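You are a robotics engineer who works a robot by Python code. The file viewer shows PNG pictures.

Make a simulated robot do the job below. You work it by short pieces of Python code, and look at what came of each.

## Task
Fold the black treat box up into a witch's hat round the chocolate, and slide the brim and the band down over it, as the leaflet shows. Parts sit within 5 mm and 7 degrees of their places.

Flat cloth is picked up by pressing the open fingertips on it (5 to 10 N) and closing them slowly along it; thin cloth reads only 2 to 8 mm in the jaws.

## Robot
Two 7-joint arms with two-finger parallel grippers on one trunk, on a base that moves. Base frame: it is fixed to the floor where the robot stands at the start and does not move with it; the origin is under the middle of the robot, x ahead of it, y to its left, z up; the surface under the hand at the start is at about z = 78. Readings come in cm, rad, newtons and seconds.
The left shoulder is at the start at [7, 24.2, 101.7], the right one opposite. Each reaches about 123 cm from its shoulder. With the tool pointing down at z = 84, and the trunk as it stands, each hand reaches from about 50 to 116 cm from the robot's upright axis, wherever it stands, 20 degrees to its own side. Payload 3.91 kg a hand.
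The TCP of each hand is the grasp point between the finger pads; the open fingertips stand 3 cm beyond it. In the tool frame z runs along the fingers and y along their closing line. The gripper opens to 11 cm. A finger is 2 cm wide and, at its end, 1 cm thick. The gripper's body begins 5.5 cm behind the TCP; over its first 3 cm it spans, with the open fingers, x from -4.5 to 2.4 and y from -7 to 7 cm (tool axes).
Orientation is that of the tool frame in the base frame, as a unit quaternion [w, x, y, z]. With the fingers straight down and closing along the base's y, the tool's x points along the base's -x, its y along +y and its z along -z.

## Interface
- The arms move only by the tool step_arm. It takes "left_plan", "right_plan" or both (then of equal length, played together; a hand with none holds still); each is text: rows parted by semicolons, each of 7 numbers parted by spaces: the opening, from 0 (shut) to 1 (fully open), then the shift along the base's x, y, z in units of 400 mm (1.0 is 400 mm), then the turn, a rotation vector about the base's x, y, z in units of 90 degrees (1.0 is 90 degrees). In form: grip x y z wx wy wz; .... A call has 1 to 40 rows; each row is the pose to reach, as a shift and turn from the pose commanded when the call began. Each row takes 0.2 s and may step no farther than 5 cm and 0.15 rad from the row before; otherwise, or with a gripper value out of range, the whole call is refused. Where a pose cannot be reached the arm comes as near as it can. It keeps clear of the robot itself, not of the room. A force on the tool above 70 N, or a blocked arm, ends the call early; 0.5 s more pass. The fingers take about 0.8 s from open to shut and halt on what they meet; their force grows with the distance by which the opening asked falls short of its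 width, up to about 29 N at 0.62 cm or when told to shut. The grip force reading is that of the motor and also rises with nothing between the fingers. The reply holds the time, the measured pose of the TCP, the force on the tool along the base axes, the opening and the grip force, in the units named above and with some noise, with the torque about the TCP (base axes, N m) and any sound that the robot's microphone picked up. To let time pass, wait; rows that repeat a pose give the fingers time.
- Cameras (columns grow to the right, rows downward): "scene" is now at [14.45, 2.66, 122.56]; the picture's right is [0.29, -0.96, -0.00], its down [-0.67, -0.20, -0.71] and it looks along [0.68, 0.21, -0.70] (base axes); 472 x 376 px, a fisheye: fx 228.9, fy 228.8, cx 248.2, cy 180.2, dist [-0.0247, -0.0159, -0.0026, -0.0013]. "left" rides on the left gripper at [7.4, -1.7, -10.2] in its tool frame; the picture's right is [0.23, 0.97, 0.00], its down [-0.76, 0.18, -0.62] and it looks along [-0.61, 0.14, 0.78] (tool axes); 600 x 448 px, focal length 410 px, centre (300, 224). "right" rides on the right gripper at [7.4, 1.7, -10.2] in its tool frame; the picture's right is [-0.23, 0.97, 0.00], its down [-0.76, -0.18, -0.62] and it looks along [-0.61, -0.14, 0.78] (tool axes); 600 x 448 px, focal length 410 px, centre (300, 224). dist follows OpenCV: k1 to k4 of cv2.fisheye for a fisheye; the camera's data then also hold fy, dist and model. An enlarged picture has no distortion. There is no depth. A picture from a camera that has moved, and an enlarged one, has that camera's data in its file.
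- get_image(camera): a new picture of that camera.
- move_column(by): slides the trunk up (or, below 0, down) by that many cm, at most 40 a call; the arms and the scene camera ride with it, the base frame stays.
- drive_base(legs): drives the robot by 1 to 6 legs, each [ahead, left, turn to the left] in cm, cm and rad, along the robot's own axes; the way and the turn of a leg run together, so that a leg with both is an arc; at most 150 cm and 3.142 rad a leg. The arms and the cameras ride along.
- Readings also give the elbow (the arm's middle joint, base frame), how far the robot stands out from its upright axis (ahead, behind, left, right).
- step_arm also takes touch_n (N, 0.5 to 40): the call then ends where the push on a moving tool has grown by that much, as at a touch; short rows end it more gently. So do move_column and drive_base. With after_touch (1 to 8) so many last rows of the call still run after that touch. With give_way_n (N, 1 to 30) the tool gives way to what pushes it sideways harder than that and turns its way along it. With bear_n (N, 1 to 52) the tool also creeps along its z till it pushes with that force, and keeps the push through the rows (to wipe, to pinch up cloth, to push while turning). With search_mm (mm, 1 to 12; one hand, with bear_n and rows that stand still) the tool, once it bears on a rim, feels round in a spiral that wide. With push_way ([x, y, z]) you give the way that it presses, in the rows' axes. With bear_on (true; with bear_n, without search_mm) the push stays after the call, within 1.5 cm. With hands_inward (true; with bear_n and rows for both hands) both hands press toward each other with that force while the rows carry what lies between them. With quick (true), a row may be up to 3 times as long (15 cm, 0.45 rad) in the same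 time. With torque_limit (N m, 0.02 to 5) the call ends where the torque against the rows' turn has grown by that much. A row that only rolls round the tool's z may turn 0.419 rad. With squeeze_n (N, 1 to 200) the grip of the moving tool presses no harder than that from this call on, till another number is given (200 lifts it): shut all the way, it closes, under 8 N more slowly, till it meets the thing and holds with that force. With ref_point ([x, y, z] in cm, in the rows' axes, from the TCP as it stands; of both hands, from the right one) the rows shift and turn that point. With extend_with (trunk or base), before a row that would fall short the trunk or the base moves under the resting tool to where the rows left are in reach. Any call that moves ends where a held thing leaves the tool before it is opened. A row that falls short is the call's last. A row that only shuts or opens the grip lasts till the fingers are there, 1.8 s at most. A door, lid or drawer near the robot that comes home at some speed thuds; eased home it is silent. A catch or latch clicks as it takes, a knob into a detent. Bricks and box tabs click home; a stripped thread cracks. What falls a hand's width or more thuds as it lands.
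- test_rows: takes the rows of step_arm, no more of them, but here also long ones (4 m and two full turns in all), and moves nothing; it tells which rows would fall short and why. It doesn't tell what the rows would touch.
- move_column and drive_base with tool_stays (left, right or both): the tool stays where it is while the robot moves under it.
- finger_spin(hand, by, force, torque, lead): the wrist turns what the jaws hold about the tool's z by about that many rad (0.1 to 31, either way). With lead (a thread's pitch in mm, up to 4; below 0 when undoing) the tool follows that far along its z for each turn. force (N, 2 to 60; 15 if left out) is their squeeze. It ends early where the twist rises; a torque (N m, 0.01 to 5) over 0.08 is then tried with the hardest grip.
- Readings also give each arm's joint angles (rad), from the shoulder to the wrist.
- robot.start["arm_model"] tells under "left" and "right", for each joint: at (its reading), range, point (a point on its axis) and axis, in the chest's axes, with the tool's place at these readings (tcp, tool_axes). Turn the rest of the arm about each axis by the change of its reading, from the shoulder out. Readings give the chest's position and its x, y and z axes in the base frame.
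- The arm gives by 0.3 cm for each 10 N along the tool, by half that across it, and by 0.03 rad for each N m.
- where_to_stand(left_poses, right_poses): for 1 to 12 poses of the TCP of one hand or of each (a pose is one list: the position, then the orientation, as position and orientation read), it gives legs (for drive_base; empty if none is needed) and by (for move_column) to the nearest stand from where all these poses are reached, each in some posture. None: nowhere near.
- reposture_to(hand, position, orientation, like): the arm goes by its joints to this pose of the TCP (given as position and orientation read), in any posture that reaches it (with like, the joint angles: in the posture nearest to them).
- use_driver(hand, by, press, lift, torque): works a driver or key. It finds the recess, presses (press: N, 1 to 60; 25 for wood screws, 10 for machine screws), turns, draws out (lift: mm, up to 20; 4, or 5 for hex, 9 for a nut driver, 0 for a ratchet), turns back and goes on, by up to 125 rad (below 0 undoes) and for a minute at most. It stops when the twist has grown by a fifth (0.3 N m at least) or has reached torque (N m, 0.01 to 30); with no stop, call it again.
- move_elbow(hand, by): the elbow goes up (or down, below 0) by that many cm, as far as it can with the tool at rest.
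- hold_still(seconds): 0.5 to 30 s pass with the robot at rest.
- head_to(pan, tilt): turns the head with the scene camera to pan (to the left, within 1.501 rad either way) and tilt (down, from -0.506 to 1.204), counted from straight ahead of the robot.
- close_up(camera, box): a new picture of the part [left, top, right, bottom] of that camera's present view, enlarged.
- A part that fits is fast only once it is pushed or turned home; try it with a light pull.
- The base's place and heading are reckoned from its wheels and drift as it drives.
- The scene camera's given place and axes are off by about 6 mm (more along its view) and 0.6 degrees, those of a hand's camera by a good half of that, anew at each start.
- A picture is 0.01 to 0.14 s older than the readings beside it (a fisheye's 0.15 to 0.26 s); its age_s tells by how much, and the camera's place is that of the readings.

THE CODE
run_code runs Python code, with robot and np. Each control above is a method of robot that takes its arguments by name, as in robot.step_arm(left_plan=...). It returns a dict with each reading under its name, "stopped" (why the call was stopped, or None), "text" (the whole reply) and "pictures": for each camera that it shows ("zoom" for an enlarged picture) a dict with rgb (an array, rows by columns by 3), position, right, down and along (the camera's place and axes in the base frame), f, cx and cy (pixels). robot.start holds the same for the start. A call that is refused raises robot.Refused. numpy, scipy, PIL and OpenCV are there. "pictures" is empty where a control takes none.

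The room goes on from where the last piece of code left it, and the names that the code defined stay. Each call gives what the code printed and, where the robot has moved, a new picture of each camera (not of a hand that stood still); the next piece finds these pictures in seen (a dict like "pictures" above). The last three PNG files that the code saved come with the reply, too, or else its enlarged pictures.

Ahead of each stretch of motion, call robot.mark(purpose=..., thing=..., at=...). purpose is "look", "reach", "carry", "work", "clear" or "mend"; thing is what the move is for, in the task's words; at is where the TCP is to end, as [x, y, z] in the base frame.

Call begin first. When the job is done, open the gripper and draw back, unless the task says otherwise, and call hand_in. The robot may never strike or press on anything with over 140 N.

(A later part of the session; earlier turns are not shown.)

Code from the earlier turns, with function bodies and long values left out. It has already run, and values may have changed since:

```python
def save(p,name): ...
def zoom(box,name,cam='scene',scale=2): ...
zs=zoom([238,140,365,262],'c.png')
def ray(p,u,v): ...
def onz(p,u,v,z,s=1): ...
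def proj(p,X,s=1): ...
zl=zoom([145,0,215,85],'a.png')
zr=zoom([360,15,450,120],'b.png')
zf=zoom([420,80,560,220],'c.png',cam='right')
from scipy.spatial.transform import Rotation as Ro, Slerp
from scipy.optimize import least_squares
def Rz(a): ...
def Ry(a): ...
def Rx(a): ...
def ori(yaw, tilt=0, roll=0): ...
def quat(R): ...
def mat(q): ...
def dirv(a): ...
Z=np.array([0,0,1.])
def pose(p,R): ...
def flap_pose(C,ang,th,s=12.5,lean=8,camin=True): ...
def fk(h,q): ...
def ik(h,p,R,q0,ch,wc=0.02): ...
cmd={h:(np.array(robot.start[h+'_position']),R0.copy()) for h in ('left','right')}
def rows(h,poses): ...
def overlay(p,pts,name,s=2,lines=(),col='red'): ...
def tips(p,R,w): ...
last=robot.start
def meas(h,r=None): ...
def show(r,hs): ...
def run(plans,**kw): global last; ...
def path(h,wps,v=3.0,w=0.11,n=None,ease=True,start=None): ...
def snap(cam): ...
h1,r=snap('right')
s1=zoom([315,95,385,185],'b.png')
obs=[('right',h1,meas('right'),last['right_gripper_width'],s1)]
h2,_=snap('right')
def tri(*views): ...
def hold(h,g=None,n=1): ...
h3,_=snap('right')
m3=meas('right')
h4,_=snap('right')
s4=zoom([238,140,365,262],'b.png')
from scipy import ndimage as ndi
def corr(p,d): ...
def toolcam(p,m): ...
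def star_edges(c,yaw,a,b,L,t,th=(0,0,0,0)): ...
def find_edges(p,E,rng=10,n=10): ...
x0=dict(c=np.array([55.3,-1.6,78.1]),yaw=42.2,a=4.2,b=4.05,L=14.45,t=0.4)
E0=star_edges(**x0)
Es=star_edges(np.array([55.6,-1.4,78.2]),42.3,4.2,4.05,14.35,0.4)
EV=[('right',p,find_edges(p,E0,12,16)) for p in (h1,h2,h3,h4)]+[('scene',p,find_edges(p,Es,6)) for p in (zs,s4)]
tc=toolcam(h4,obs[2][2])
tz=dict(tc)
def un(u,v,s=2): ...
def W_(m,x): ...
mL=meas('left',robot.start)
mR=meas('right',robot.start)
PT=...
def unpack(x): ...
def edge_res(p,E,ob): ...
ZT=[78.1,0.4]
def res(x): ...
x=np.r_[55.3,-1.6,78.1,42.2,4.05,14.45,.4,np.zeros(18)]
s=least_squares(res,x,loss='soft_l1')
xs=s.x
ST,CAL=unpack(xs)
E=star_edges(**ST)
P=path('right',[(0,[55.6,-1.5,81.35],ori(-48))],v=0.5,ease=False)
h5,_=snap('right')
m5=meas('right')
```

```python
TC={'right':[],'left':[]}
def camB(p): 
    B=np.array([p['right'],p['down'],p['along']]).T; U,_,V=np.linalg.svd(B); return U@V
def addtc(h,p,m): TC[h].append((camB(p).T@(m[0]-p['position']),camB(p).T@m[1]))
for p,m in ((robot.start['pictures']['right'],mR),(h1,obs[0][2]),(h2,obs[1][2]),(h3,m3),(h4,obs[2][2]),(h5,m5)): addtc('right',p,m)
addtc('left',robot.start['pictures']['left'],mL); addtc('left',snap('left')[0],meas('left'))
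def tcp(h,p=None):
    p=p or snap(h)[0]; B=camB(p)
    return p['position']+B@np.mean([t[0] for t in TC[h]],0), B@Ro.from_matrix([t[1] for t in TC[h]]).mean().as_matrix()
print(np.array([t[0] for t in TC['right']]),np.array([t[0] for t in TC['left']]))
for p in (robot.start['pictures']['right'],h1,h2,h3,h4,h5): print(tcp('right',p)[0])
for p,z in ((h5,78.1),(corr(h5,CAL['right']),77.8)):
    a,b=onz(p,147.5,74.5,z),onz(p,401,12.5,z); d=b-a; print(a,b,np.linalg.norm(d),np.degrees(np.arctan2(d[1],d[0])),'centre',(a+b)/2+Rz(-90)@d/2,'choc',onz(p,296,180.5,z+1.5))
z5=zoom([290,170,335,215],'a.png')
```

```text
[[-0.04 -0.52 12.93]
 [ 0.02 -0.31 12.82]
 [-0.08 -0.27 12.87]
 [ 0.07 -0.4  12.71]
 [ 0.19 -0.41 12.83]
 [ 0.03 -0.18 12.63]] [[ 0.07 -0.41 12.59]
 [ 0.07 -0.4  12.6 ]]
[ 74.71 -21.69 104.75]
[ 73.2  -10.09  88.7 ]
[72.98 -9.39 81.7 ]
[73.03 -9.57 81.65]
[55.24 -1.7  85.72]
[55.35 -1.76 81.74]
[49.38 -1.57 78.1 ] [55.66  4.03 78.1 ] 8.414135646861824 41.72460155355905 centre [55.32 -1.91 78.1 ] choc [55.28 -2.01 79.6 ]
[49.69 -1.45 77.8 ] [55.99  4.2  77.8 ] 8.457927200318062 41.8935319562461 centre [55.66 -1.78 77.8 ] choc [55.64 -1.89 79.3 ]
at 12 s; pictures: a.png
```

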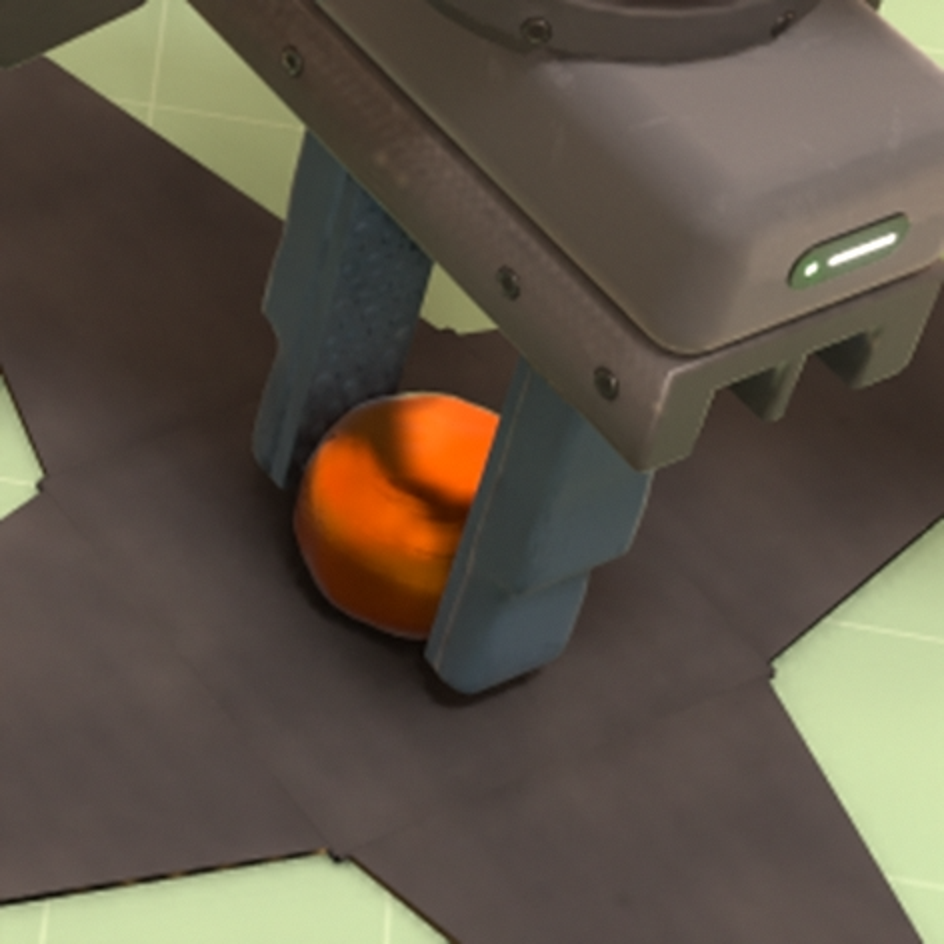

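```python
TCN={'right':np.array([0.03,-0.39,12.73]),'left':np.array([-0.03,-0.39,12.73])}
def tcp(h,p=None):
    p=p or snap(h)[0]; B=camB(p)
    return p['position']+B@TCN[h], B@Ro.from_matrix([t[1] for t in TC[h]]).mean().as_matrix()
def sync(h):
    p=snap(h)[0]; addtc(h,p,meas(h)); t=tcp(h,p); print(h,'tcp',t[0],'was',cmd[h][0],'dR',np.degrees(Ro.from_matrix(t[1]@cmd[h][1].T).as_rotvec())); cmd[h]=(t[0],cmd[h][1]); return p
sync('right')
C=np.array([55.5,-1.8,78.0]); A0=42.0
robot.mark(purpose='clear',thing='chocolate',at=list(cmd['right'][0]))
run({'right':hold('right',0.47,1)})
pg,Rg=flap_pose(C,A0-90,0,s=12)
robot.mark(purpose='reach',thing='far right flap of the treat box',at=list(pg))
p=cmd['right'][0]; u=dirv(A0-90)
run({'right':path('right',[(0.47,p+2*u+2.2*Z,ori(-48,1)),(0.42,p+10*u+2.5*Z,ori(-48,5)),(0.36,pg+1.0*Z,Rg)],v=2.5)})
h6=sync('right'); overlay(corr(h6,CAL['right']),tips(*tcp('right',h6),last['right_gripper_width']),'a.png')
z6=zoom([325,150,375,200],'b.png')
```

```text
right tcp [55.31 -1.7  81.77] was [55.36 -1.79 81.98] dR [-0.03 -0.09 -0.05]
right t 12.7 p [55.39 -1.83 81.95] dp [ 0.08 -0.13  0.18] dR [-0.05 -0.1  -0.01] F [-0.2, -0.4, -0.3] T [0.0, 0.01, -0.03] w 5.17 gf 0.0 stop None
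["right joints allow a turn about the tool's z of: [3.665, -2.269]"]
right t 15.2 p [ 66.94 -14.19  82.18] dp [0.22 0.07 0.07] dR [-0.08  0.01  0.11] F [-0.1, -1.8, -0.3] T [-0.04, 0.0, 0.01] w 3.87 gf 0.1 stop None
["right joints allow a turn about the tool's z of: [4.014, -1.92]"]
right tcp [ 66.9  -14.15  82.17] was [ 66.72 -14.26  82.11] dR [-0.14  0.1   0.05]
at 15 s; pictures: scene, right, a.png, b.png
```

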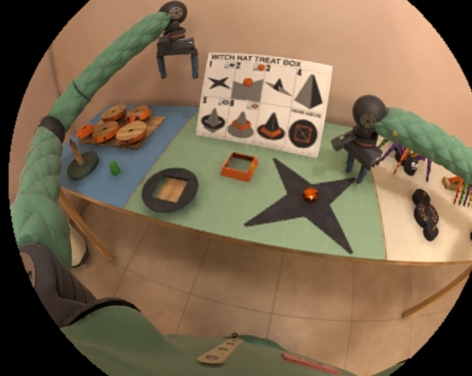

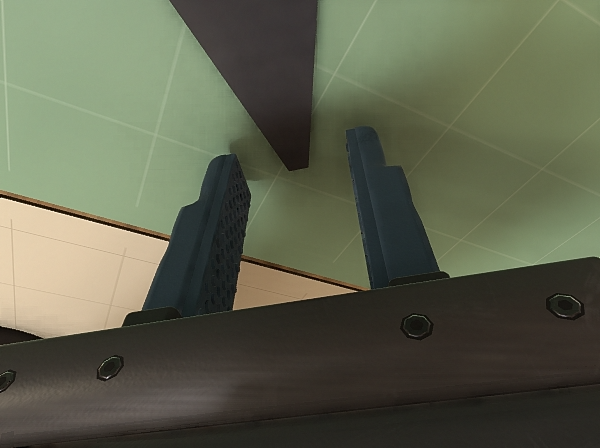

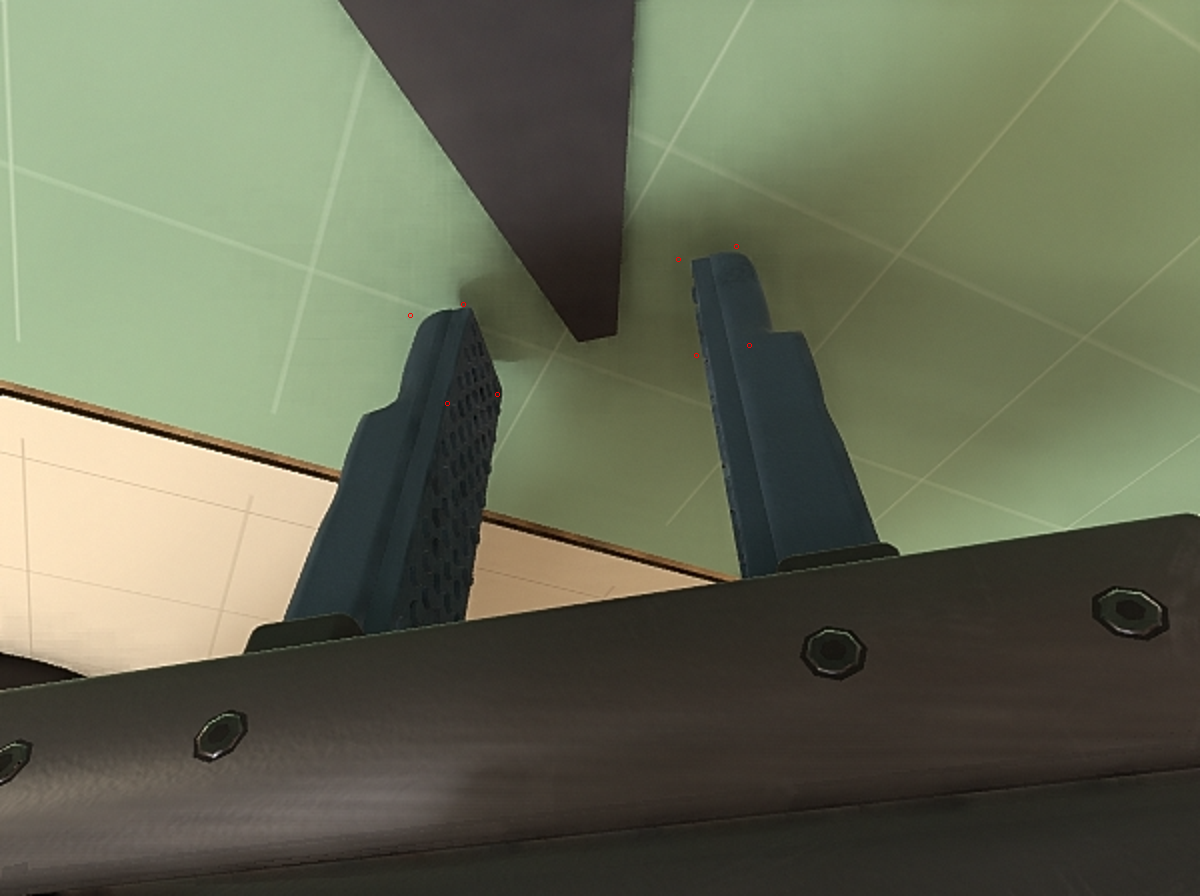

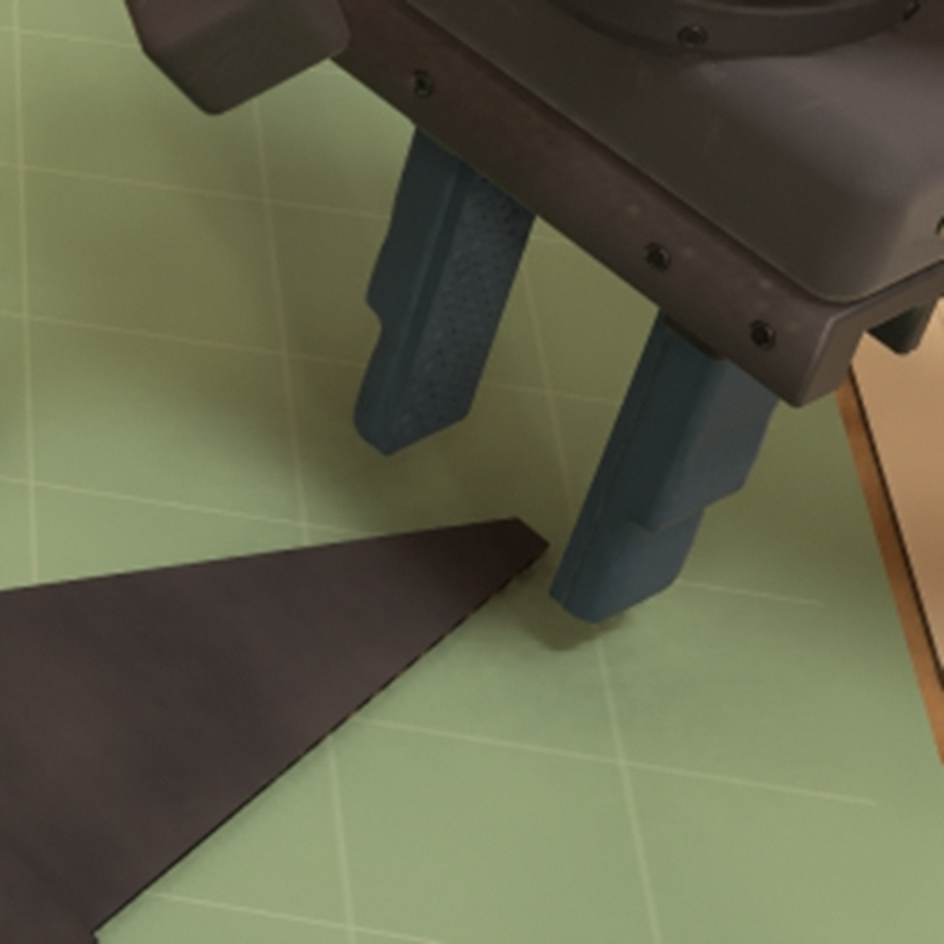

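```python
tc=toolcam(h6,tcp('right',h6)); tz=dict(tc); tz.update({k:zf[k] for k in ('f','cx','cy')})
PT=[('right',tz,[1,5.5,3],un(345,181),5),('right',tz,[-1,5.5,3],un(345,500),5),('right',tc,[1,-5.5,3],un(146,171,1),1.5),('right',tc,[-1,-5.5,3],un(167,211,1),1.5),
 ('right',tc,[1,3.13,3],un(758,245),1),('right',tc,[1,-3.13,3],un(411,319),1),('right',tc,[-1,-3.13,3],un(446,404),1),('right',tc,[1,1.9,3],un(686,259),1),('right',tc,[1,-1.9,3],un(476,305),1)]
mL=tcp('left',robot.start['pictures']['left']); mR=tcp('right',robot.start['pictures']['right'])
PT+=[('scene',s1,W_(tcp('right',h1),[1,-3.13,3]),un(386,639),2),('scene',s1,W_(tcp('right',h1),[1,3.13,3]),un(264,529),2),('scene',s4,W_(tcp('right',h4),[1,-1.9,3]),un(506,397),1.5),
 ('scene',zl,W_(mL,[-1,5.5,3]),un(489,858),2),('scene',zl,W_(mL,[1,-5.5,3]),un(665,891),3),('scene',zr,W_(mR,[-1,-5.5,3]),un(325,887),1.5),
 ('scene',z6,W_(tcp('right',h6),[1,2,3]),un(387,456),2),('scene',z6,W_(tcp('right',h6),[-1,2,3]),un(468,415),2),('scene',z6,W_(tcp('right',h6),[1,-2,3]),un(550,596),2),('scene',z5,W_(tcp('right',h5),[1,-1.9,3]),un(424,656),2.5)]
tl=toolcam(robot.start['pictures']['left'],mL)
PT+=[('left',tl,[1,-5.5,3],un(130,95,1),1.5),('left',tl,[-1,-5.5,3],un(131,146,1),1.5),('left',tl,[1,5.5,3],un(457,169,1),1.5),('left',tl,[-1,5.5,3],un(434,209,1),1.5)]
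E=star_edges(**ST)
EV+=[('right',p,find_edges(corr(p,CAL['right']),E,8,16)) for p in (h5,h6)]
s=least_squares(res,xs,loss='soft_l1'); xs=s.x; ST,CAL=unpack(xs); print(ST,CAL); print(np.std(s.fun), s.fun[-19-2*len(PT):])
C=ST['c']-0.1*Z; A0=ST['yaw']
pg,_=flap_pose(C,A0-90,0,s=12); print(pg,cmd['right'][0])
tgt=pg.copy(); tgt[2]=80.5
P=path('right',[(0.36,np.r_[pg[:2],81.6],Rg),(0.36,tgt,Rg)],v=0.17,ease=False)
r=run({'right':P},touch_n=2.5)
h7=sync('right')
```

```text
{'c': array([55.52, -1.77, 77.99]), 'yaw': np.float64(42.197893651580756), 'a': 4.2, 'b': np.float64(4.0970429428227035), 'L': np.float64(14.113666436543932), 't': np.float64(0.45130756378551684)} {'scene': array([ 0.3 , -0.13,  0.77, -0.51,  0.25, -0.15]), 'right': array([ 0.11, -0.33, -0.15, -0.98,  0.4 , -0.18]), 'left': array([ 0.1 , -0.  ,  1.01, -0.04,  0.02, -0.06])}
0.5449714253792969 [-1.65  0.13 -1.73  0.57 -0.12 -0.33  0.88  0.48 -1.75  0.67  0.39 -1.06  1.26 -0.56 -1.06  0.94 -0.03 -0.66 -0.22 -0.92  0.18 -0.56 -2.83  1.45
  1.25 -0.1   0.11  0.44 -0.9  -0.24 -0.51 -0.93  0.36 -0.93 -1.15 -1.82 -1.25 -0.46  0.15 -0.82  0.32  2.71  0.18 -2.28 -0.88  1.04  0.6  -0.26
  0.96 -1.03  0.5  -0.3   0.37 -1.09 -0.51 -3.27  1.35 -0.59  0.33 -0.01  3.37 -0.14  0.06 -0.2  -0.29]
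[ 66.79 -14.19  81.  ] [ 66.9  -14.15  82.17]
right t 17.4 p [ 66.87 -14.4   81.13] dp [0. 0. 0.] dR [ 0.02 -0.04  0.11] F [-0.2, 1.1, 1.0] T [0.05, -0.03, 0.02] w 3.88 gf 0.5 stop stopped in row 8 (right hand): the force on the tool changed by as much as was asked; the commanded pose now lies on the row's line, as far along as the tool got
["right joints allow a turn about the tool's z of: [4.014, -1.92]", "stopped in row 8 (right hand): the force on the tool changed by as much as was asked; the commanded pose now lies on the row's line, as far along as the tool got"]
right tcp [ 66.72 -14.23  81.19] was [ 66.87 -14.4   81.13] dR [-0.01  0.07  0.12]
at 17 s; pictures: scene, right
```

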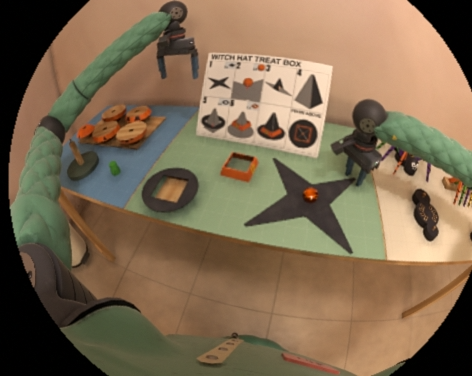

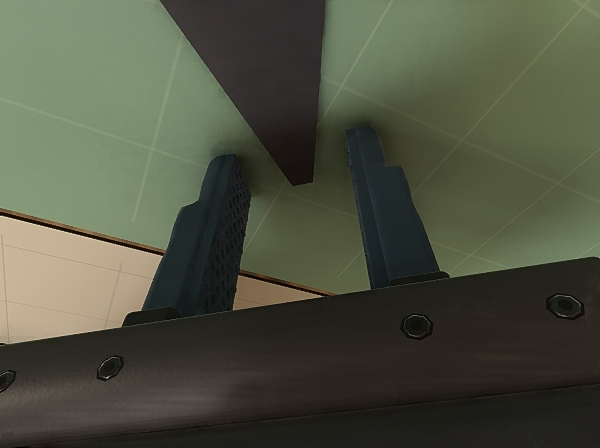

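```python
P=hold('right',0.36,3)+[hold('right',g)[0] for g in (0.31,0.26,0.21,0.16,0.0,0.0,0.0)]
r=run({'right':P},bear_n=3,squeeze_n=5)
h8=sync('right')
z8=zoom([200,100,400,250],'a.png',cam='right'); z8s=zoom([338,168,368,198],'b.png')
```

```text
right t 20.9 p [ 66.79 -14.28  81.12] dp [ 0.07 -0.05 -0.07] dR [ 0.07  0.06 -0.04] F [-0.5, -1.0, 5.9] T [-0.04, -0.06, -0.03] w 1.59 gf 6.7 stop None
["right joints allow a turn about the tool's z of: [4.014, -1.92]"]
right tcp [ 66.71 -14.28  81.14] was [ 66.72 -14.23  81.19] dR [0.11 0.   0.03]
at 21 s; pictures: scene, right, a.png, b.png
```

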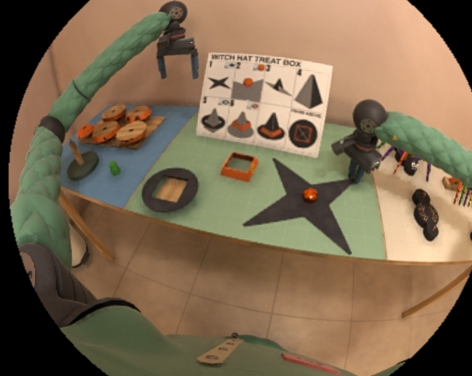

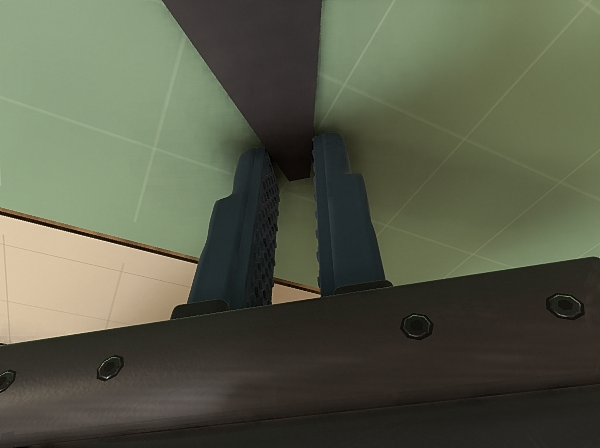

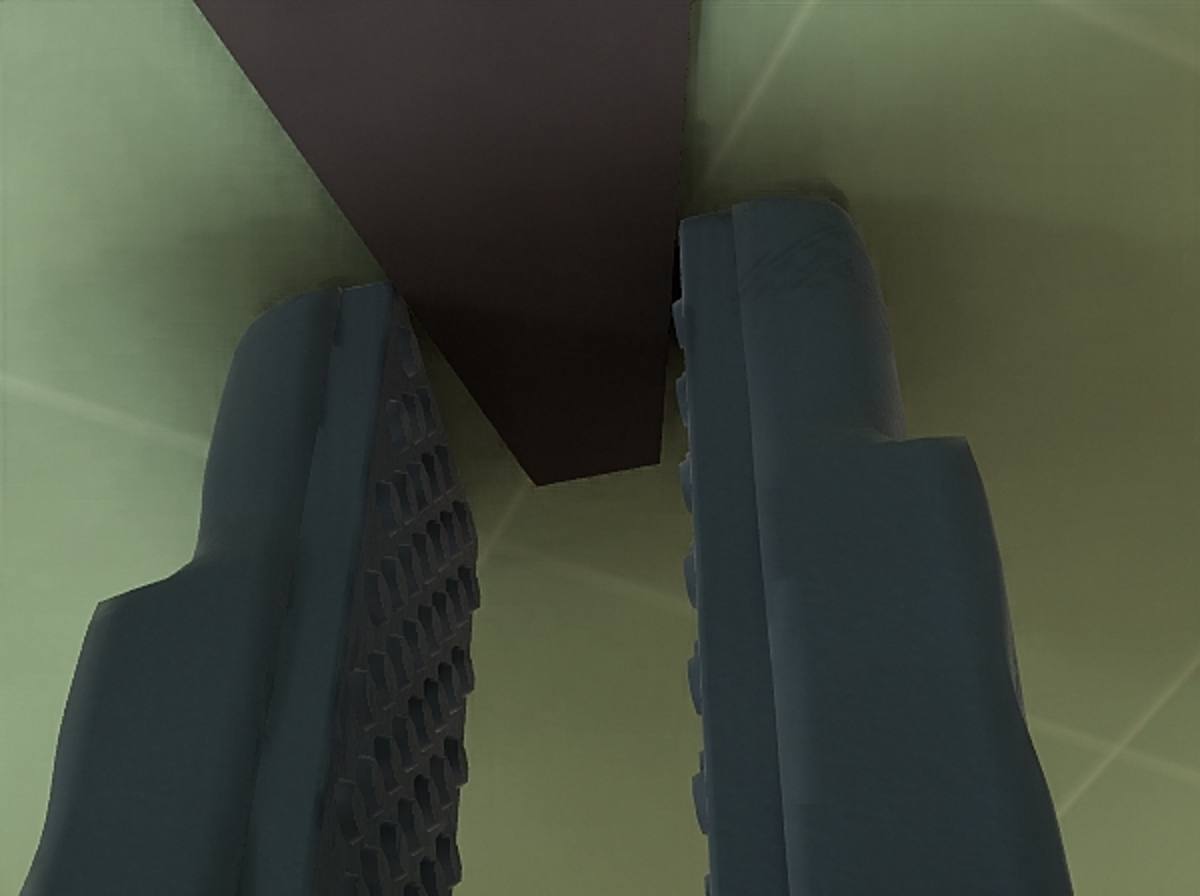

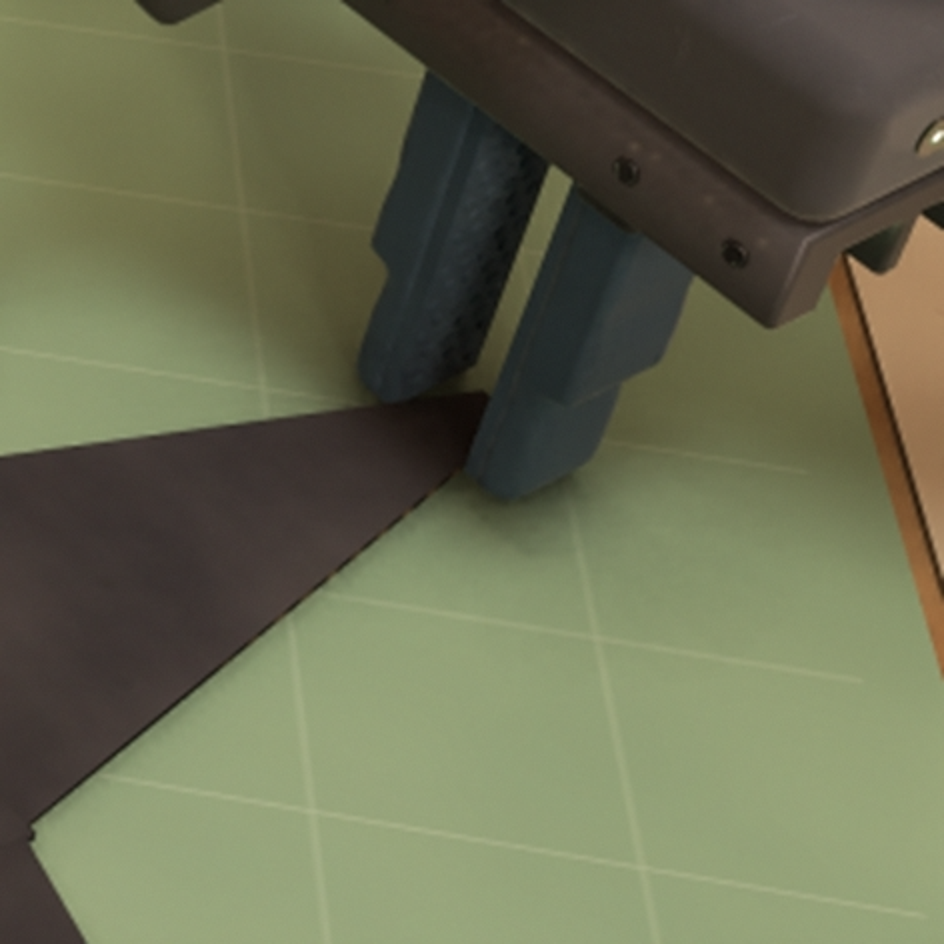

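```python
def arc(p0,ang,s,ths,R,g=0.0):
    u=dirv(ang)
    return [(g,p0+u*s*(np.cos(np.radians(t))-1)+Z*s*np.sin(np.radians(t)),R) for t in ths]
p0=cmd['right'][0].copy(); cmd['right']=(p0-0.12*Z,Rg)
F1=dict(p0=p0,ang=A0-90,s=12.25)
robot.mark(purpose='work',thing='far right flap of the treat box',at=list(arc(**F1,ths=[106],R=Rg)[0][1]))
r=run({'right':arc(**F1,ths=[1,2.5,5,8,12,16,20,23,25],R=Rg)})
h9=snap('right')[0]; print(tcp('right',h9)[0])
z9=zoom([200,100,400,250],'a.png',cam='right'); s9=zoom([238,135,375,262],'b.png')
```

```text
right t 22.6 p [ 66.33 -13.87  85.19] dp [0. 0. 0.] dR [0.01 0.22 0.1 ] F [-1.3, -0.6, 0.4] T [0.01, 0.01, 0.0] w 0.56 gf 0.0 stop stopped in row 7 (right hand): the held thing left the tool; the commanded pose is now the measured one
["right joints allow a turn about the tool's z of: [4.014, -1.92]", 'stopped in row 7 (right hand): the held thing left the tool; the commanded pose is now the measured one']
[ 66.3  -13.67  85.25]
at 23 s; pictures: scene, right, a.png, b.png
```

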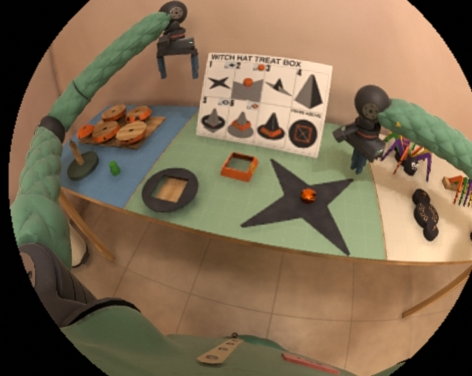

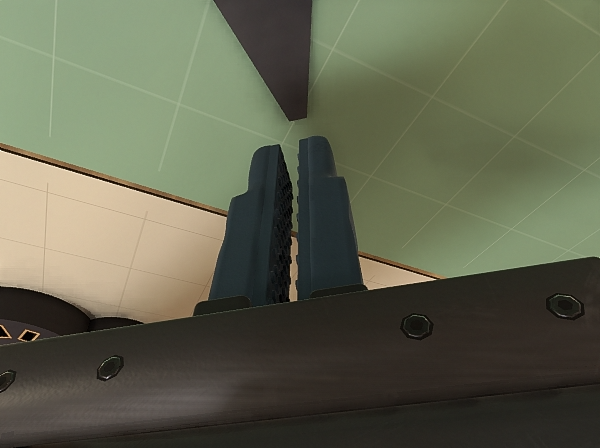

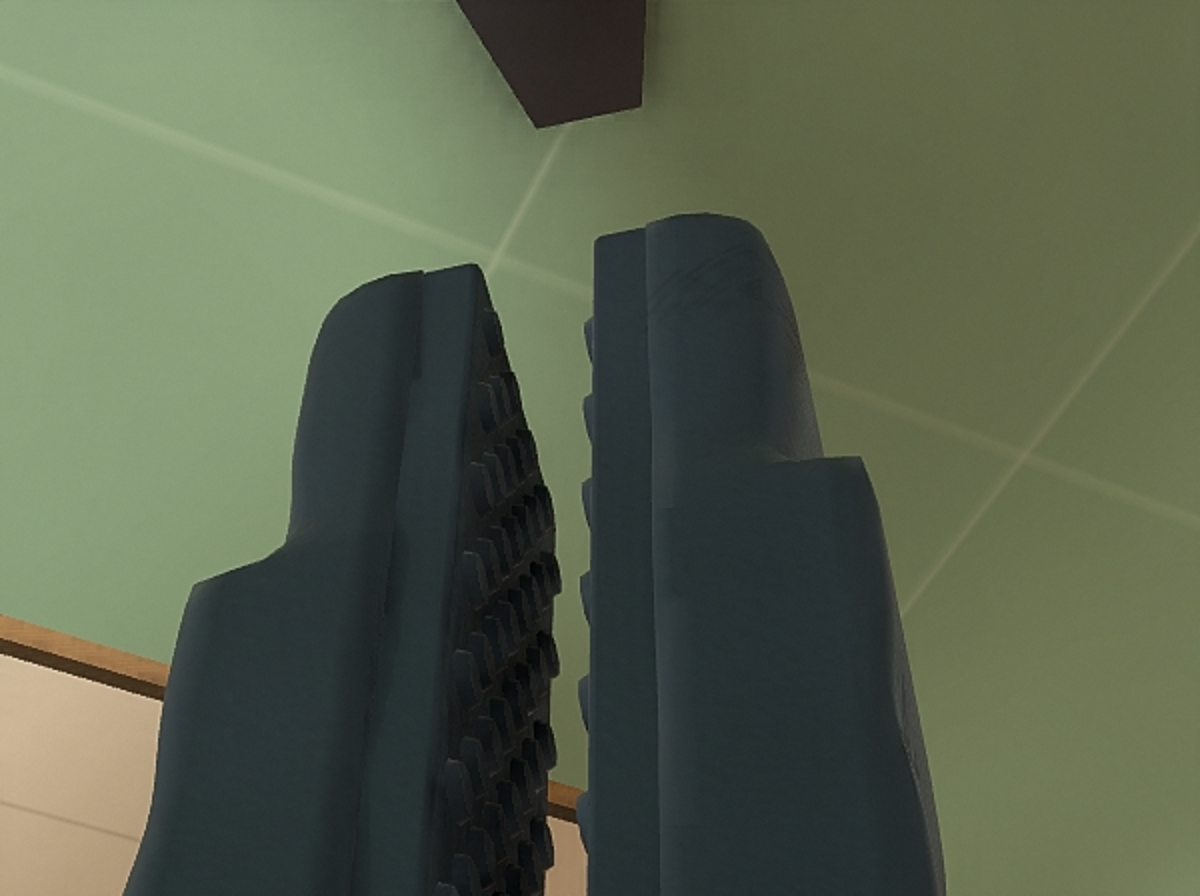

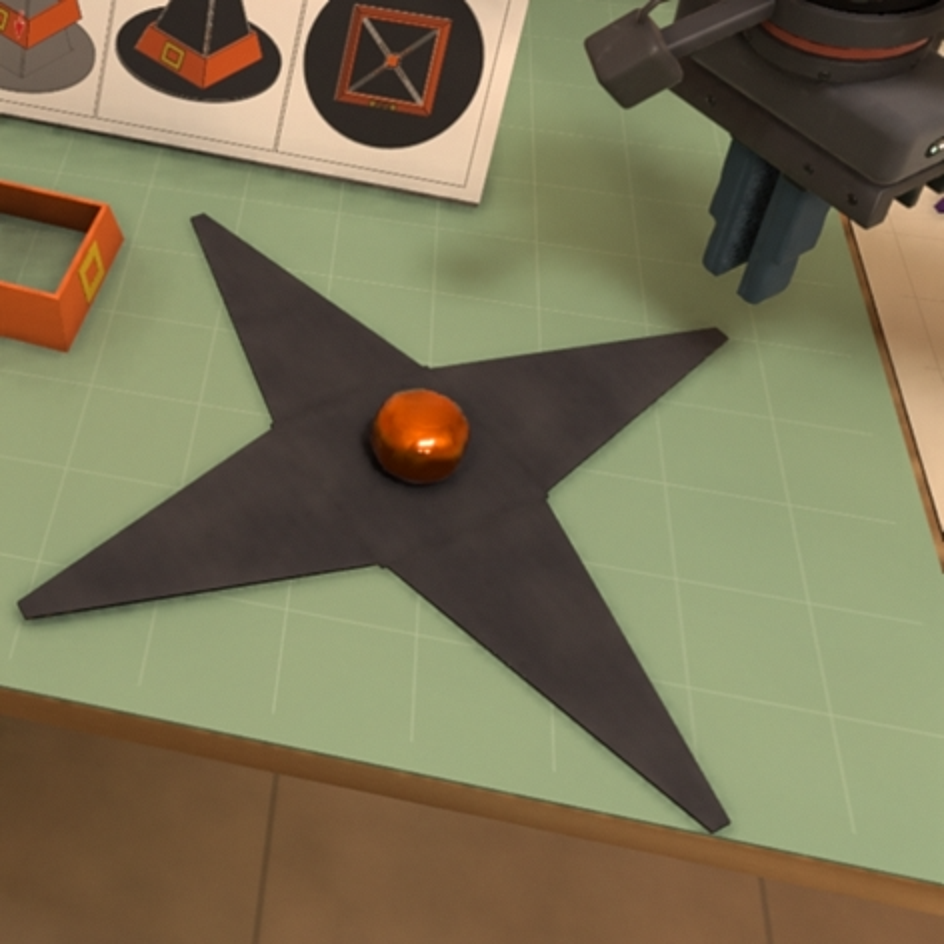

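```python
ZT=[78.15,0.05]
PT=[q for q in PT if q[0]!='left']
s=least_squares(res,xs,loss='soft_l1'); xs=s.x; ST,CAL=unpack(xs); print(ST,CAL)
def cc(c,p): return corr(p,CAL[c])
def fit_star(views,st,free=(),th=(0,0,0,0),rngs=(14,5,3),use=(0,1,2,3)):
    x=np.r_[st['c'][:2],st['yaw'],[th[k] for k in free]]; x00=x.copy()
    def mk(x):
        t=list(th)
        for k,v in zip(free,x[3:]): t[k]=v
        return dict(st,c=np.r_[x[:2],st['c'][2]],yaw=x[2],th=t)
    for rg in rngs:
        ob=[(cc(c,p),[e for e in find_edges(cc(c,p),star_edges(**mk(x)),rg,20) if e[0]//3 in use]) for c,p in views]
        f=lambda x: np.r_[np.concatenate([np.array(edge_res(p,star_edges(**mk(x)),o))/0.05 for p,o in ob]),(x-x00)*0.3]
        s=least_squares(f,x,loss='soft_l1'); x=s.x
    print('fit',x,[len(o) for p,o in ob],'rms',round(float(np.std(s.fun))*0.05,3)); return mk(x)
fit_star([('right',h7)],ST); fit_star([('right',h8)],ST)
g=dict(ST,c=ST['c']-dirv(A0-90)); fit_star([('right',h9)],g); S1=fit_star([('scene',s9)],g); S1=fit_star([('scene',s9),('right',h9)],g,free=(3,))
for p in (h7,h8): m=tcp('right',p); print('corner r',(W_(m,[1,0,3])-ST['c'])@dirv(A0-90),W_(m,[1,0,3]))
a=zoom([335,238,359,262],'a.png'); print(a['f']); b=zoom([255,75,335,135],'b.png',cam='right'); c=zoom([90,60,190,160],'c.png',cam='left'); print({k:v for k,v in c.items() if k!='rgb'})
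```

```text
{'c': array([55.51, -1.75, 78.03]), 'yaw': np.float64(42.20566241790315), 'a': 4.2, 'b': np.float64(4.09587281847722), 'L': np.float64(14.111350244887893), 't': np.float64(0.4515355617983642)} {'scene': array([ 0.29, -0.16,  0.74, -0.52,  0.25, -0.16]), 'right': array([ 0.12, -0.31, -0.2 , -0.97,  0.39, -0.19]), 'left': array([0., 0., 0., 0., 0., 0.])}
fit [55.45 -1.79 42.27] [15] rms 0.024
fit [55.4  -1.47 41.29] [15] rms 0.023
fit [54.82 -1.01 42.25] [16] rms 0.026
fit [54.92 -1.07 42.21] [169] rms 0.02
fit [54.92 -1.07 42.22 -0.22] [169, 17] rms 0.025
corner r 16.20074358306131 [ 66.33 -13.8   78.08]
corner r 16.234057472457803 [ 66.33 -13.85  78.03]
1760.8
{'position': array([ 67.09,  41.36, 112.72]), 'right': array([-0.23,  0.97, -0.  ]), 'down': array([0.76, 0.18, 0.62]), 'along': array([ 0.61,  0.14, -0.78]), 'f': 1837.8, 'cx': 1016.8, 'cy': 734.7, 'age_s': 0.038}
at 23 s; pictures: a.png, b.png, c.png
```

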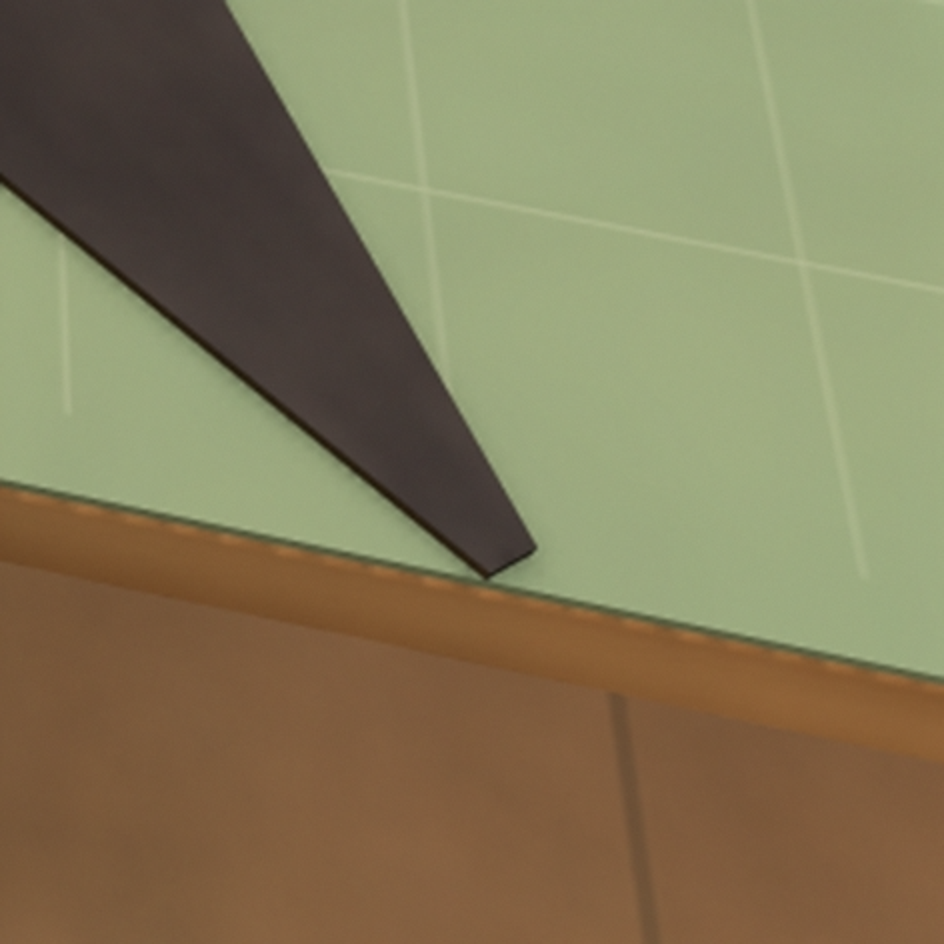

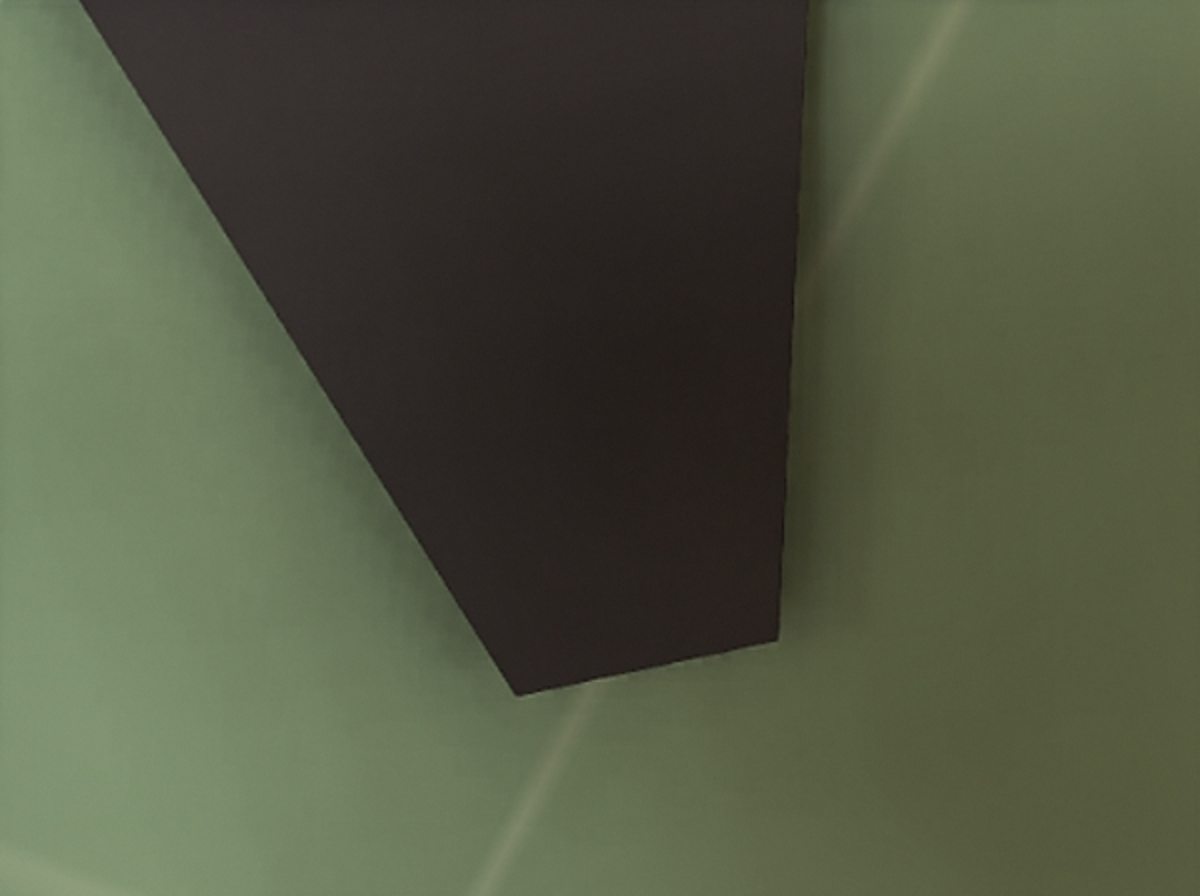

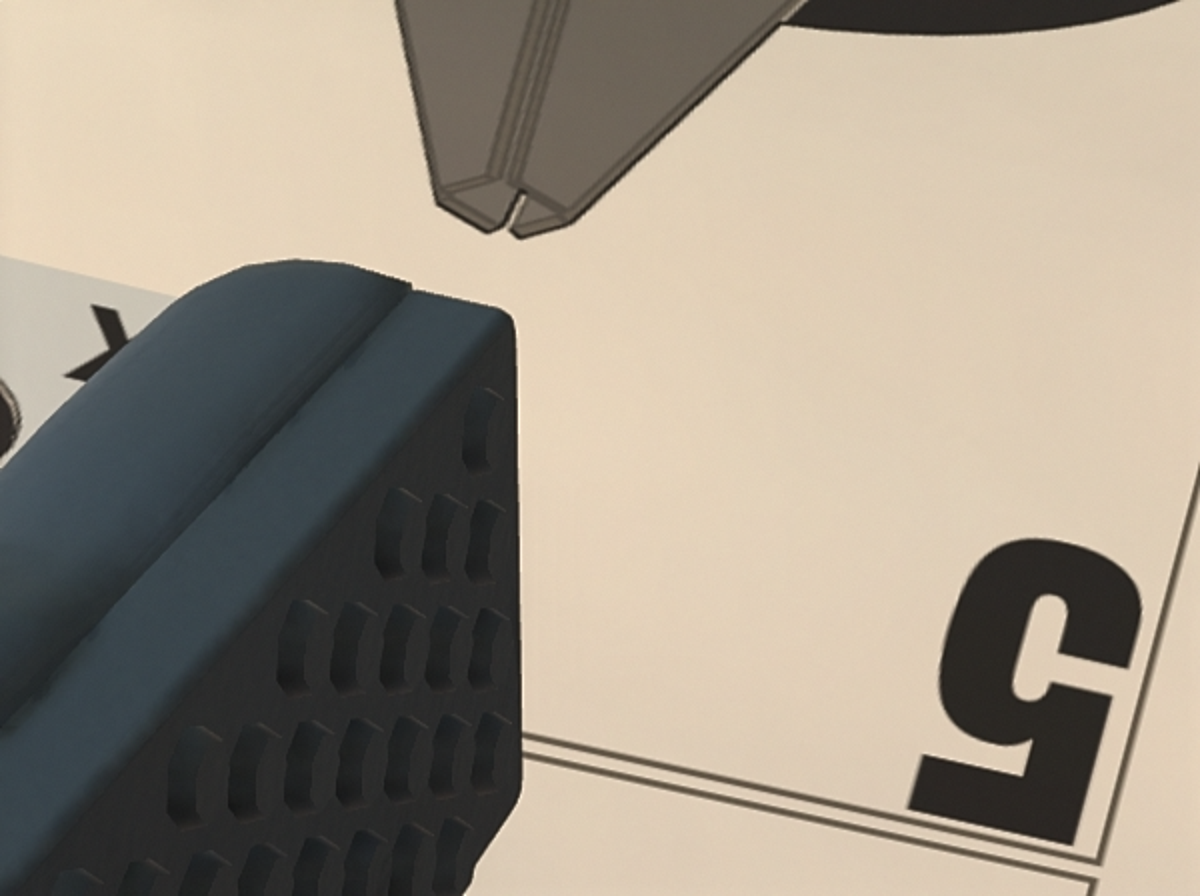

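```python
ZTAB=78.08
C=np.r_[S1['c'][:2],ZTAB]+[-0.06,0.02,0]; A0=S1['yaw']
sync('right'); cmd['right']=(cmd['right'][0],tcp('right')[1])
pg,Rg=flap_pose(C,A0-90,0,s=11.4,lean=5)
robot.mark(purpose='mend',thing='far right flap of the treat box',at=list(pg))
run({'right':path('right',[(0.33,pg+2.0*Z,Rg),(0.33,pg+0.5*Z,Rg)],v=1.3)})
sync('right')
r=run({'right':path('right',[(0.33,pg+0.2*Z,Rg),(0.33,pg-0.4*Z,Rg)],v=0.1,ease=False)},touch_n=2.0)
h10=sync('right'); print('corner',W_(tcp('right',h10),[1,0,3])); fit_star([('right',h10)],S1)
r=robot.hold_still(seconds=0.5); print(r['right_ft_force'],r['right_torque'])
```

```text
right tcp [ 66.3  -13.67  85.25] was [ 66.33 -13.87  85.19] dR [-0.03  0.1   0.21]
right t 24.0 p [ 65.84 -13.25  81.72] dp [ 0.   -0.1   0.06] dR [-0.2   0.2  -0.08] F [-0.7, 0.0, 0.0] T [0.02, -0.02, 0.0] w 3.67 gf 0.1 stop None
["right joints allow a turn about the tool's z of: [4.014, -1.92]"]
right tcp [ 65.93 -13.14  81.62] was [ 65.84 -13.15  81.66] dR [-0.22  0.13 -0.12]
right t 26.3 p [ 65.89 -13.34  81.11] dp [0. 0. 0.] dR [-0.2   0.2  -0.08] F [-0.4, 1.1, 1.0] T [0.02, 0.06, 0.0] w 3.67 gf 0.0 stop stopped in row 9 (right hand): the force on the tool changed by as much as was asked; the commanded pose now lies on the row's line, as far along as the tool got
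["right joints allow a turn about the tool's z of: [4.014, -1.92]", "stopped in row 9 (right hand): the force on the tool changed by as much as was asked; the commanded pose now lies on the row's line, as far along as the tool got"]
right tcp [ 65.77 -13.24  81.15] was [ 65.89 -13.34  81.11] dR [-0.22  0.23 -0.13]
corner [ 65.27 -12.71  78.08]
fit [54.83 -1.11 42.11] [16] rms 0.023
[0.0, 1.0, 0.6] [0.04, 0.02, 0.03]
at 27 s; pictures: scene, right
```

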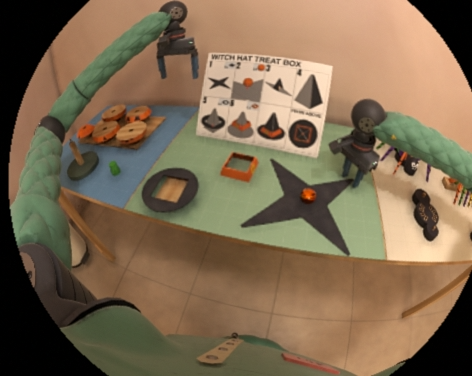

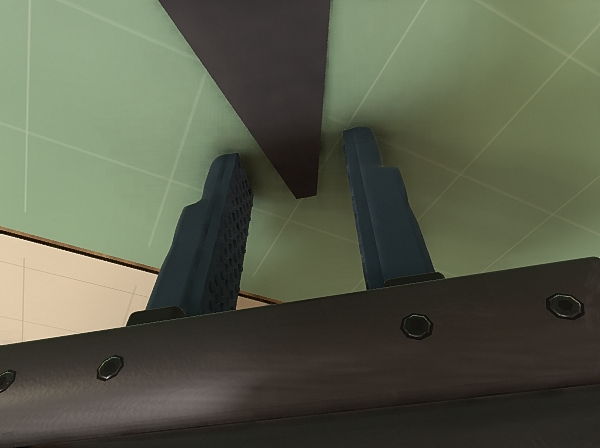

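```python
p=cmd['right'][0]-0.03*Z
r=run({'right':[(0.30,p,Rg),(0.0,p,Rg)]},squeeze_n=1.8)
h11=snap('right')[0]; fit_star([('right',h11)],S1); print('corner',W_(tcp('right',h11),[1,0,3]))
za=zoom([200,100,400,250],'a.png',cam='right')
r=robot.hold_still(seconds=0.5); show(r,['right'])
h12=snap('right')[0]; fit_star([('right',h12)],S1)
zb_=zoom([200,100,400,250],'b.png',cam='right')
```

```text
right t 28.1 p [ 65.87 -13.39  81.1 ] dp [ 0.1  -0.15 -0.02] dR [-0.04  0.   -0.07] F [0.9, 0.6, 1.8] T [0.05, 0.0, 0.01] w 2.11 gf 0.5 stop None
["right joints allow a turn about the tool's z of: [4.014, -1.92]"]
fit [54.65 -1.   42.16] [16] rms 0.029
corner [ 65.19 -12.65  77.95]
right t 28.6 p [ 65.87 -13.39  81.1 ] dp [ 0.1  -0.15 -0.02] dR [-0.04  0.   -0.07] F [0.3, 0.0, 0.3] T [0.01, 0.0, 0.02] w 2.09 gf 1.3 stop None
fit [54.65 -0.99 42.12] [16] rms 0.029
at 29 s; pictures: scene, right, a.png, b.png
```

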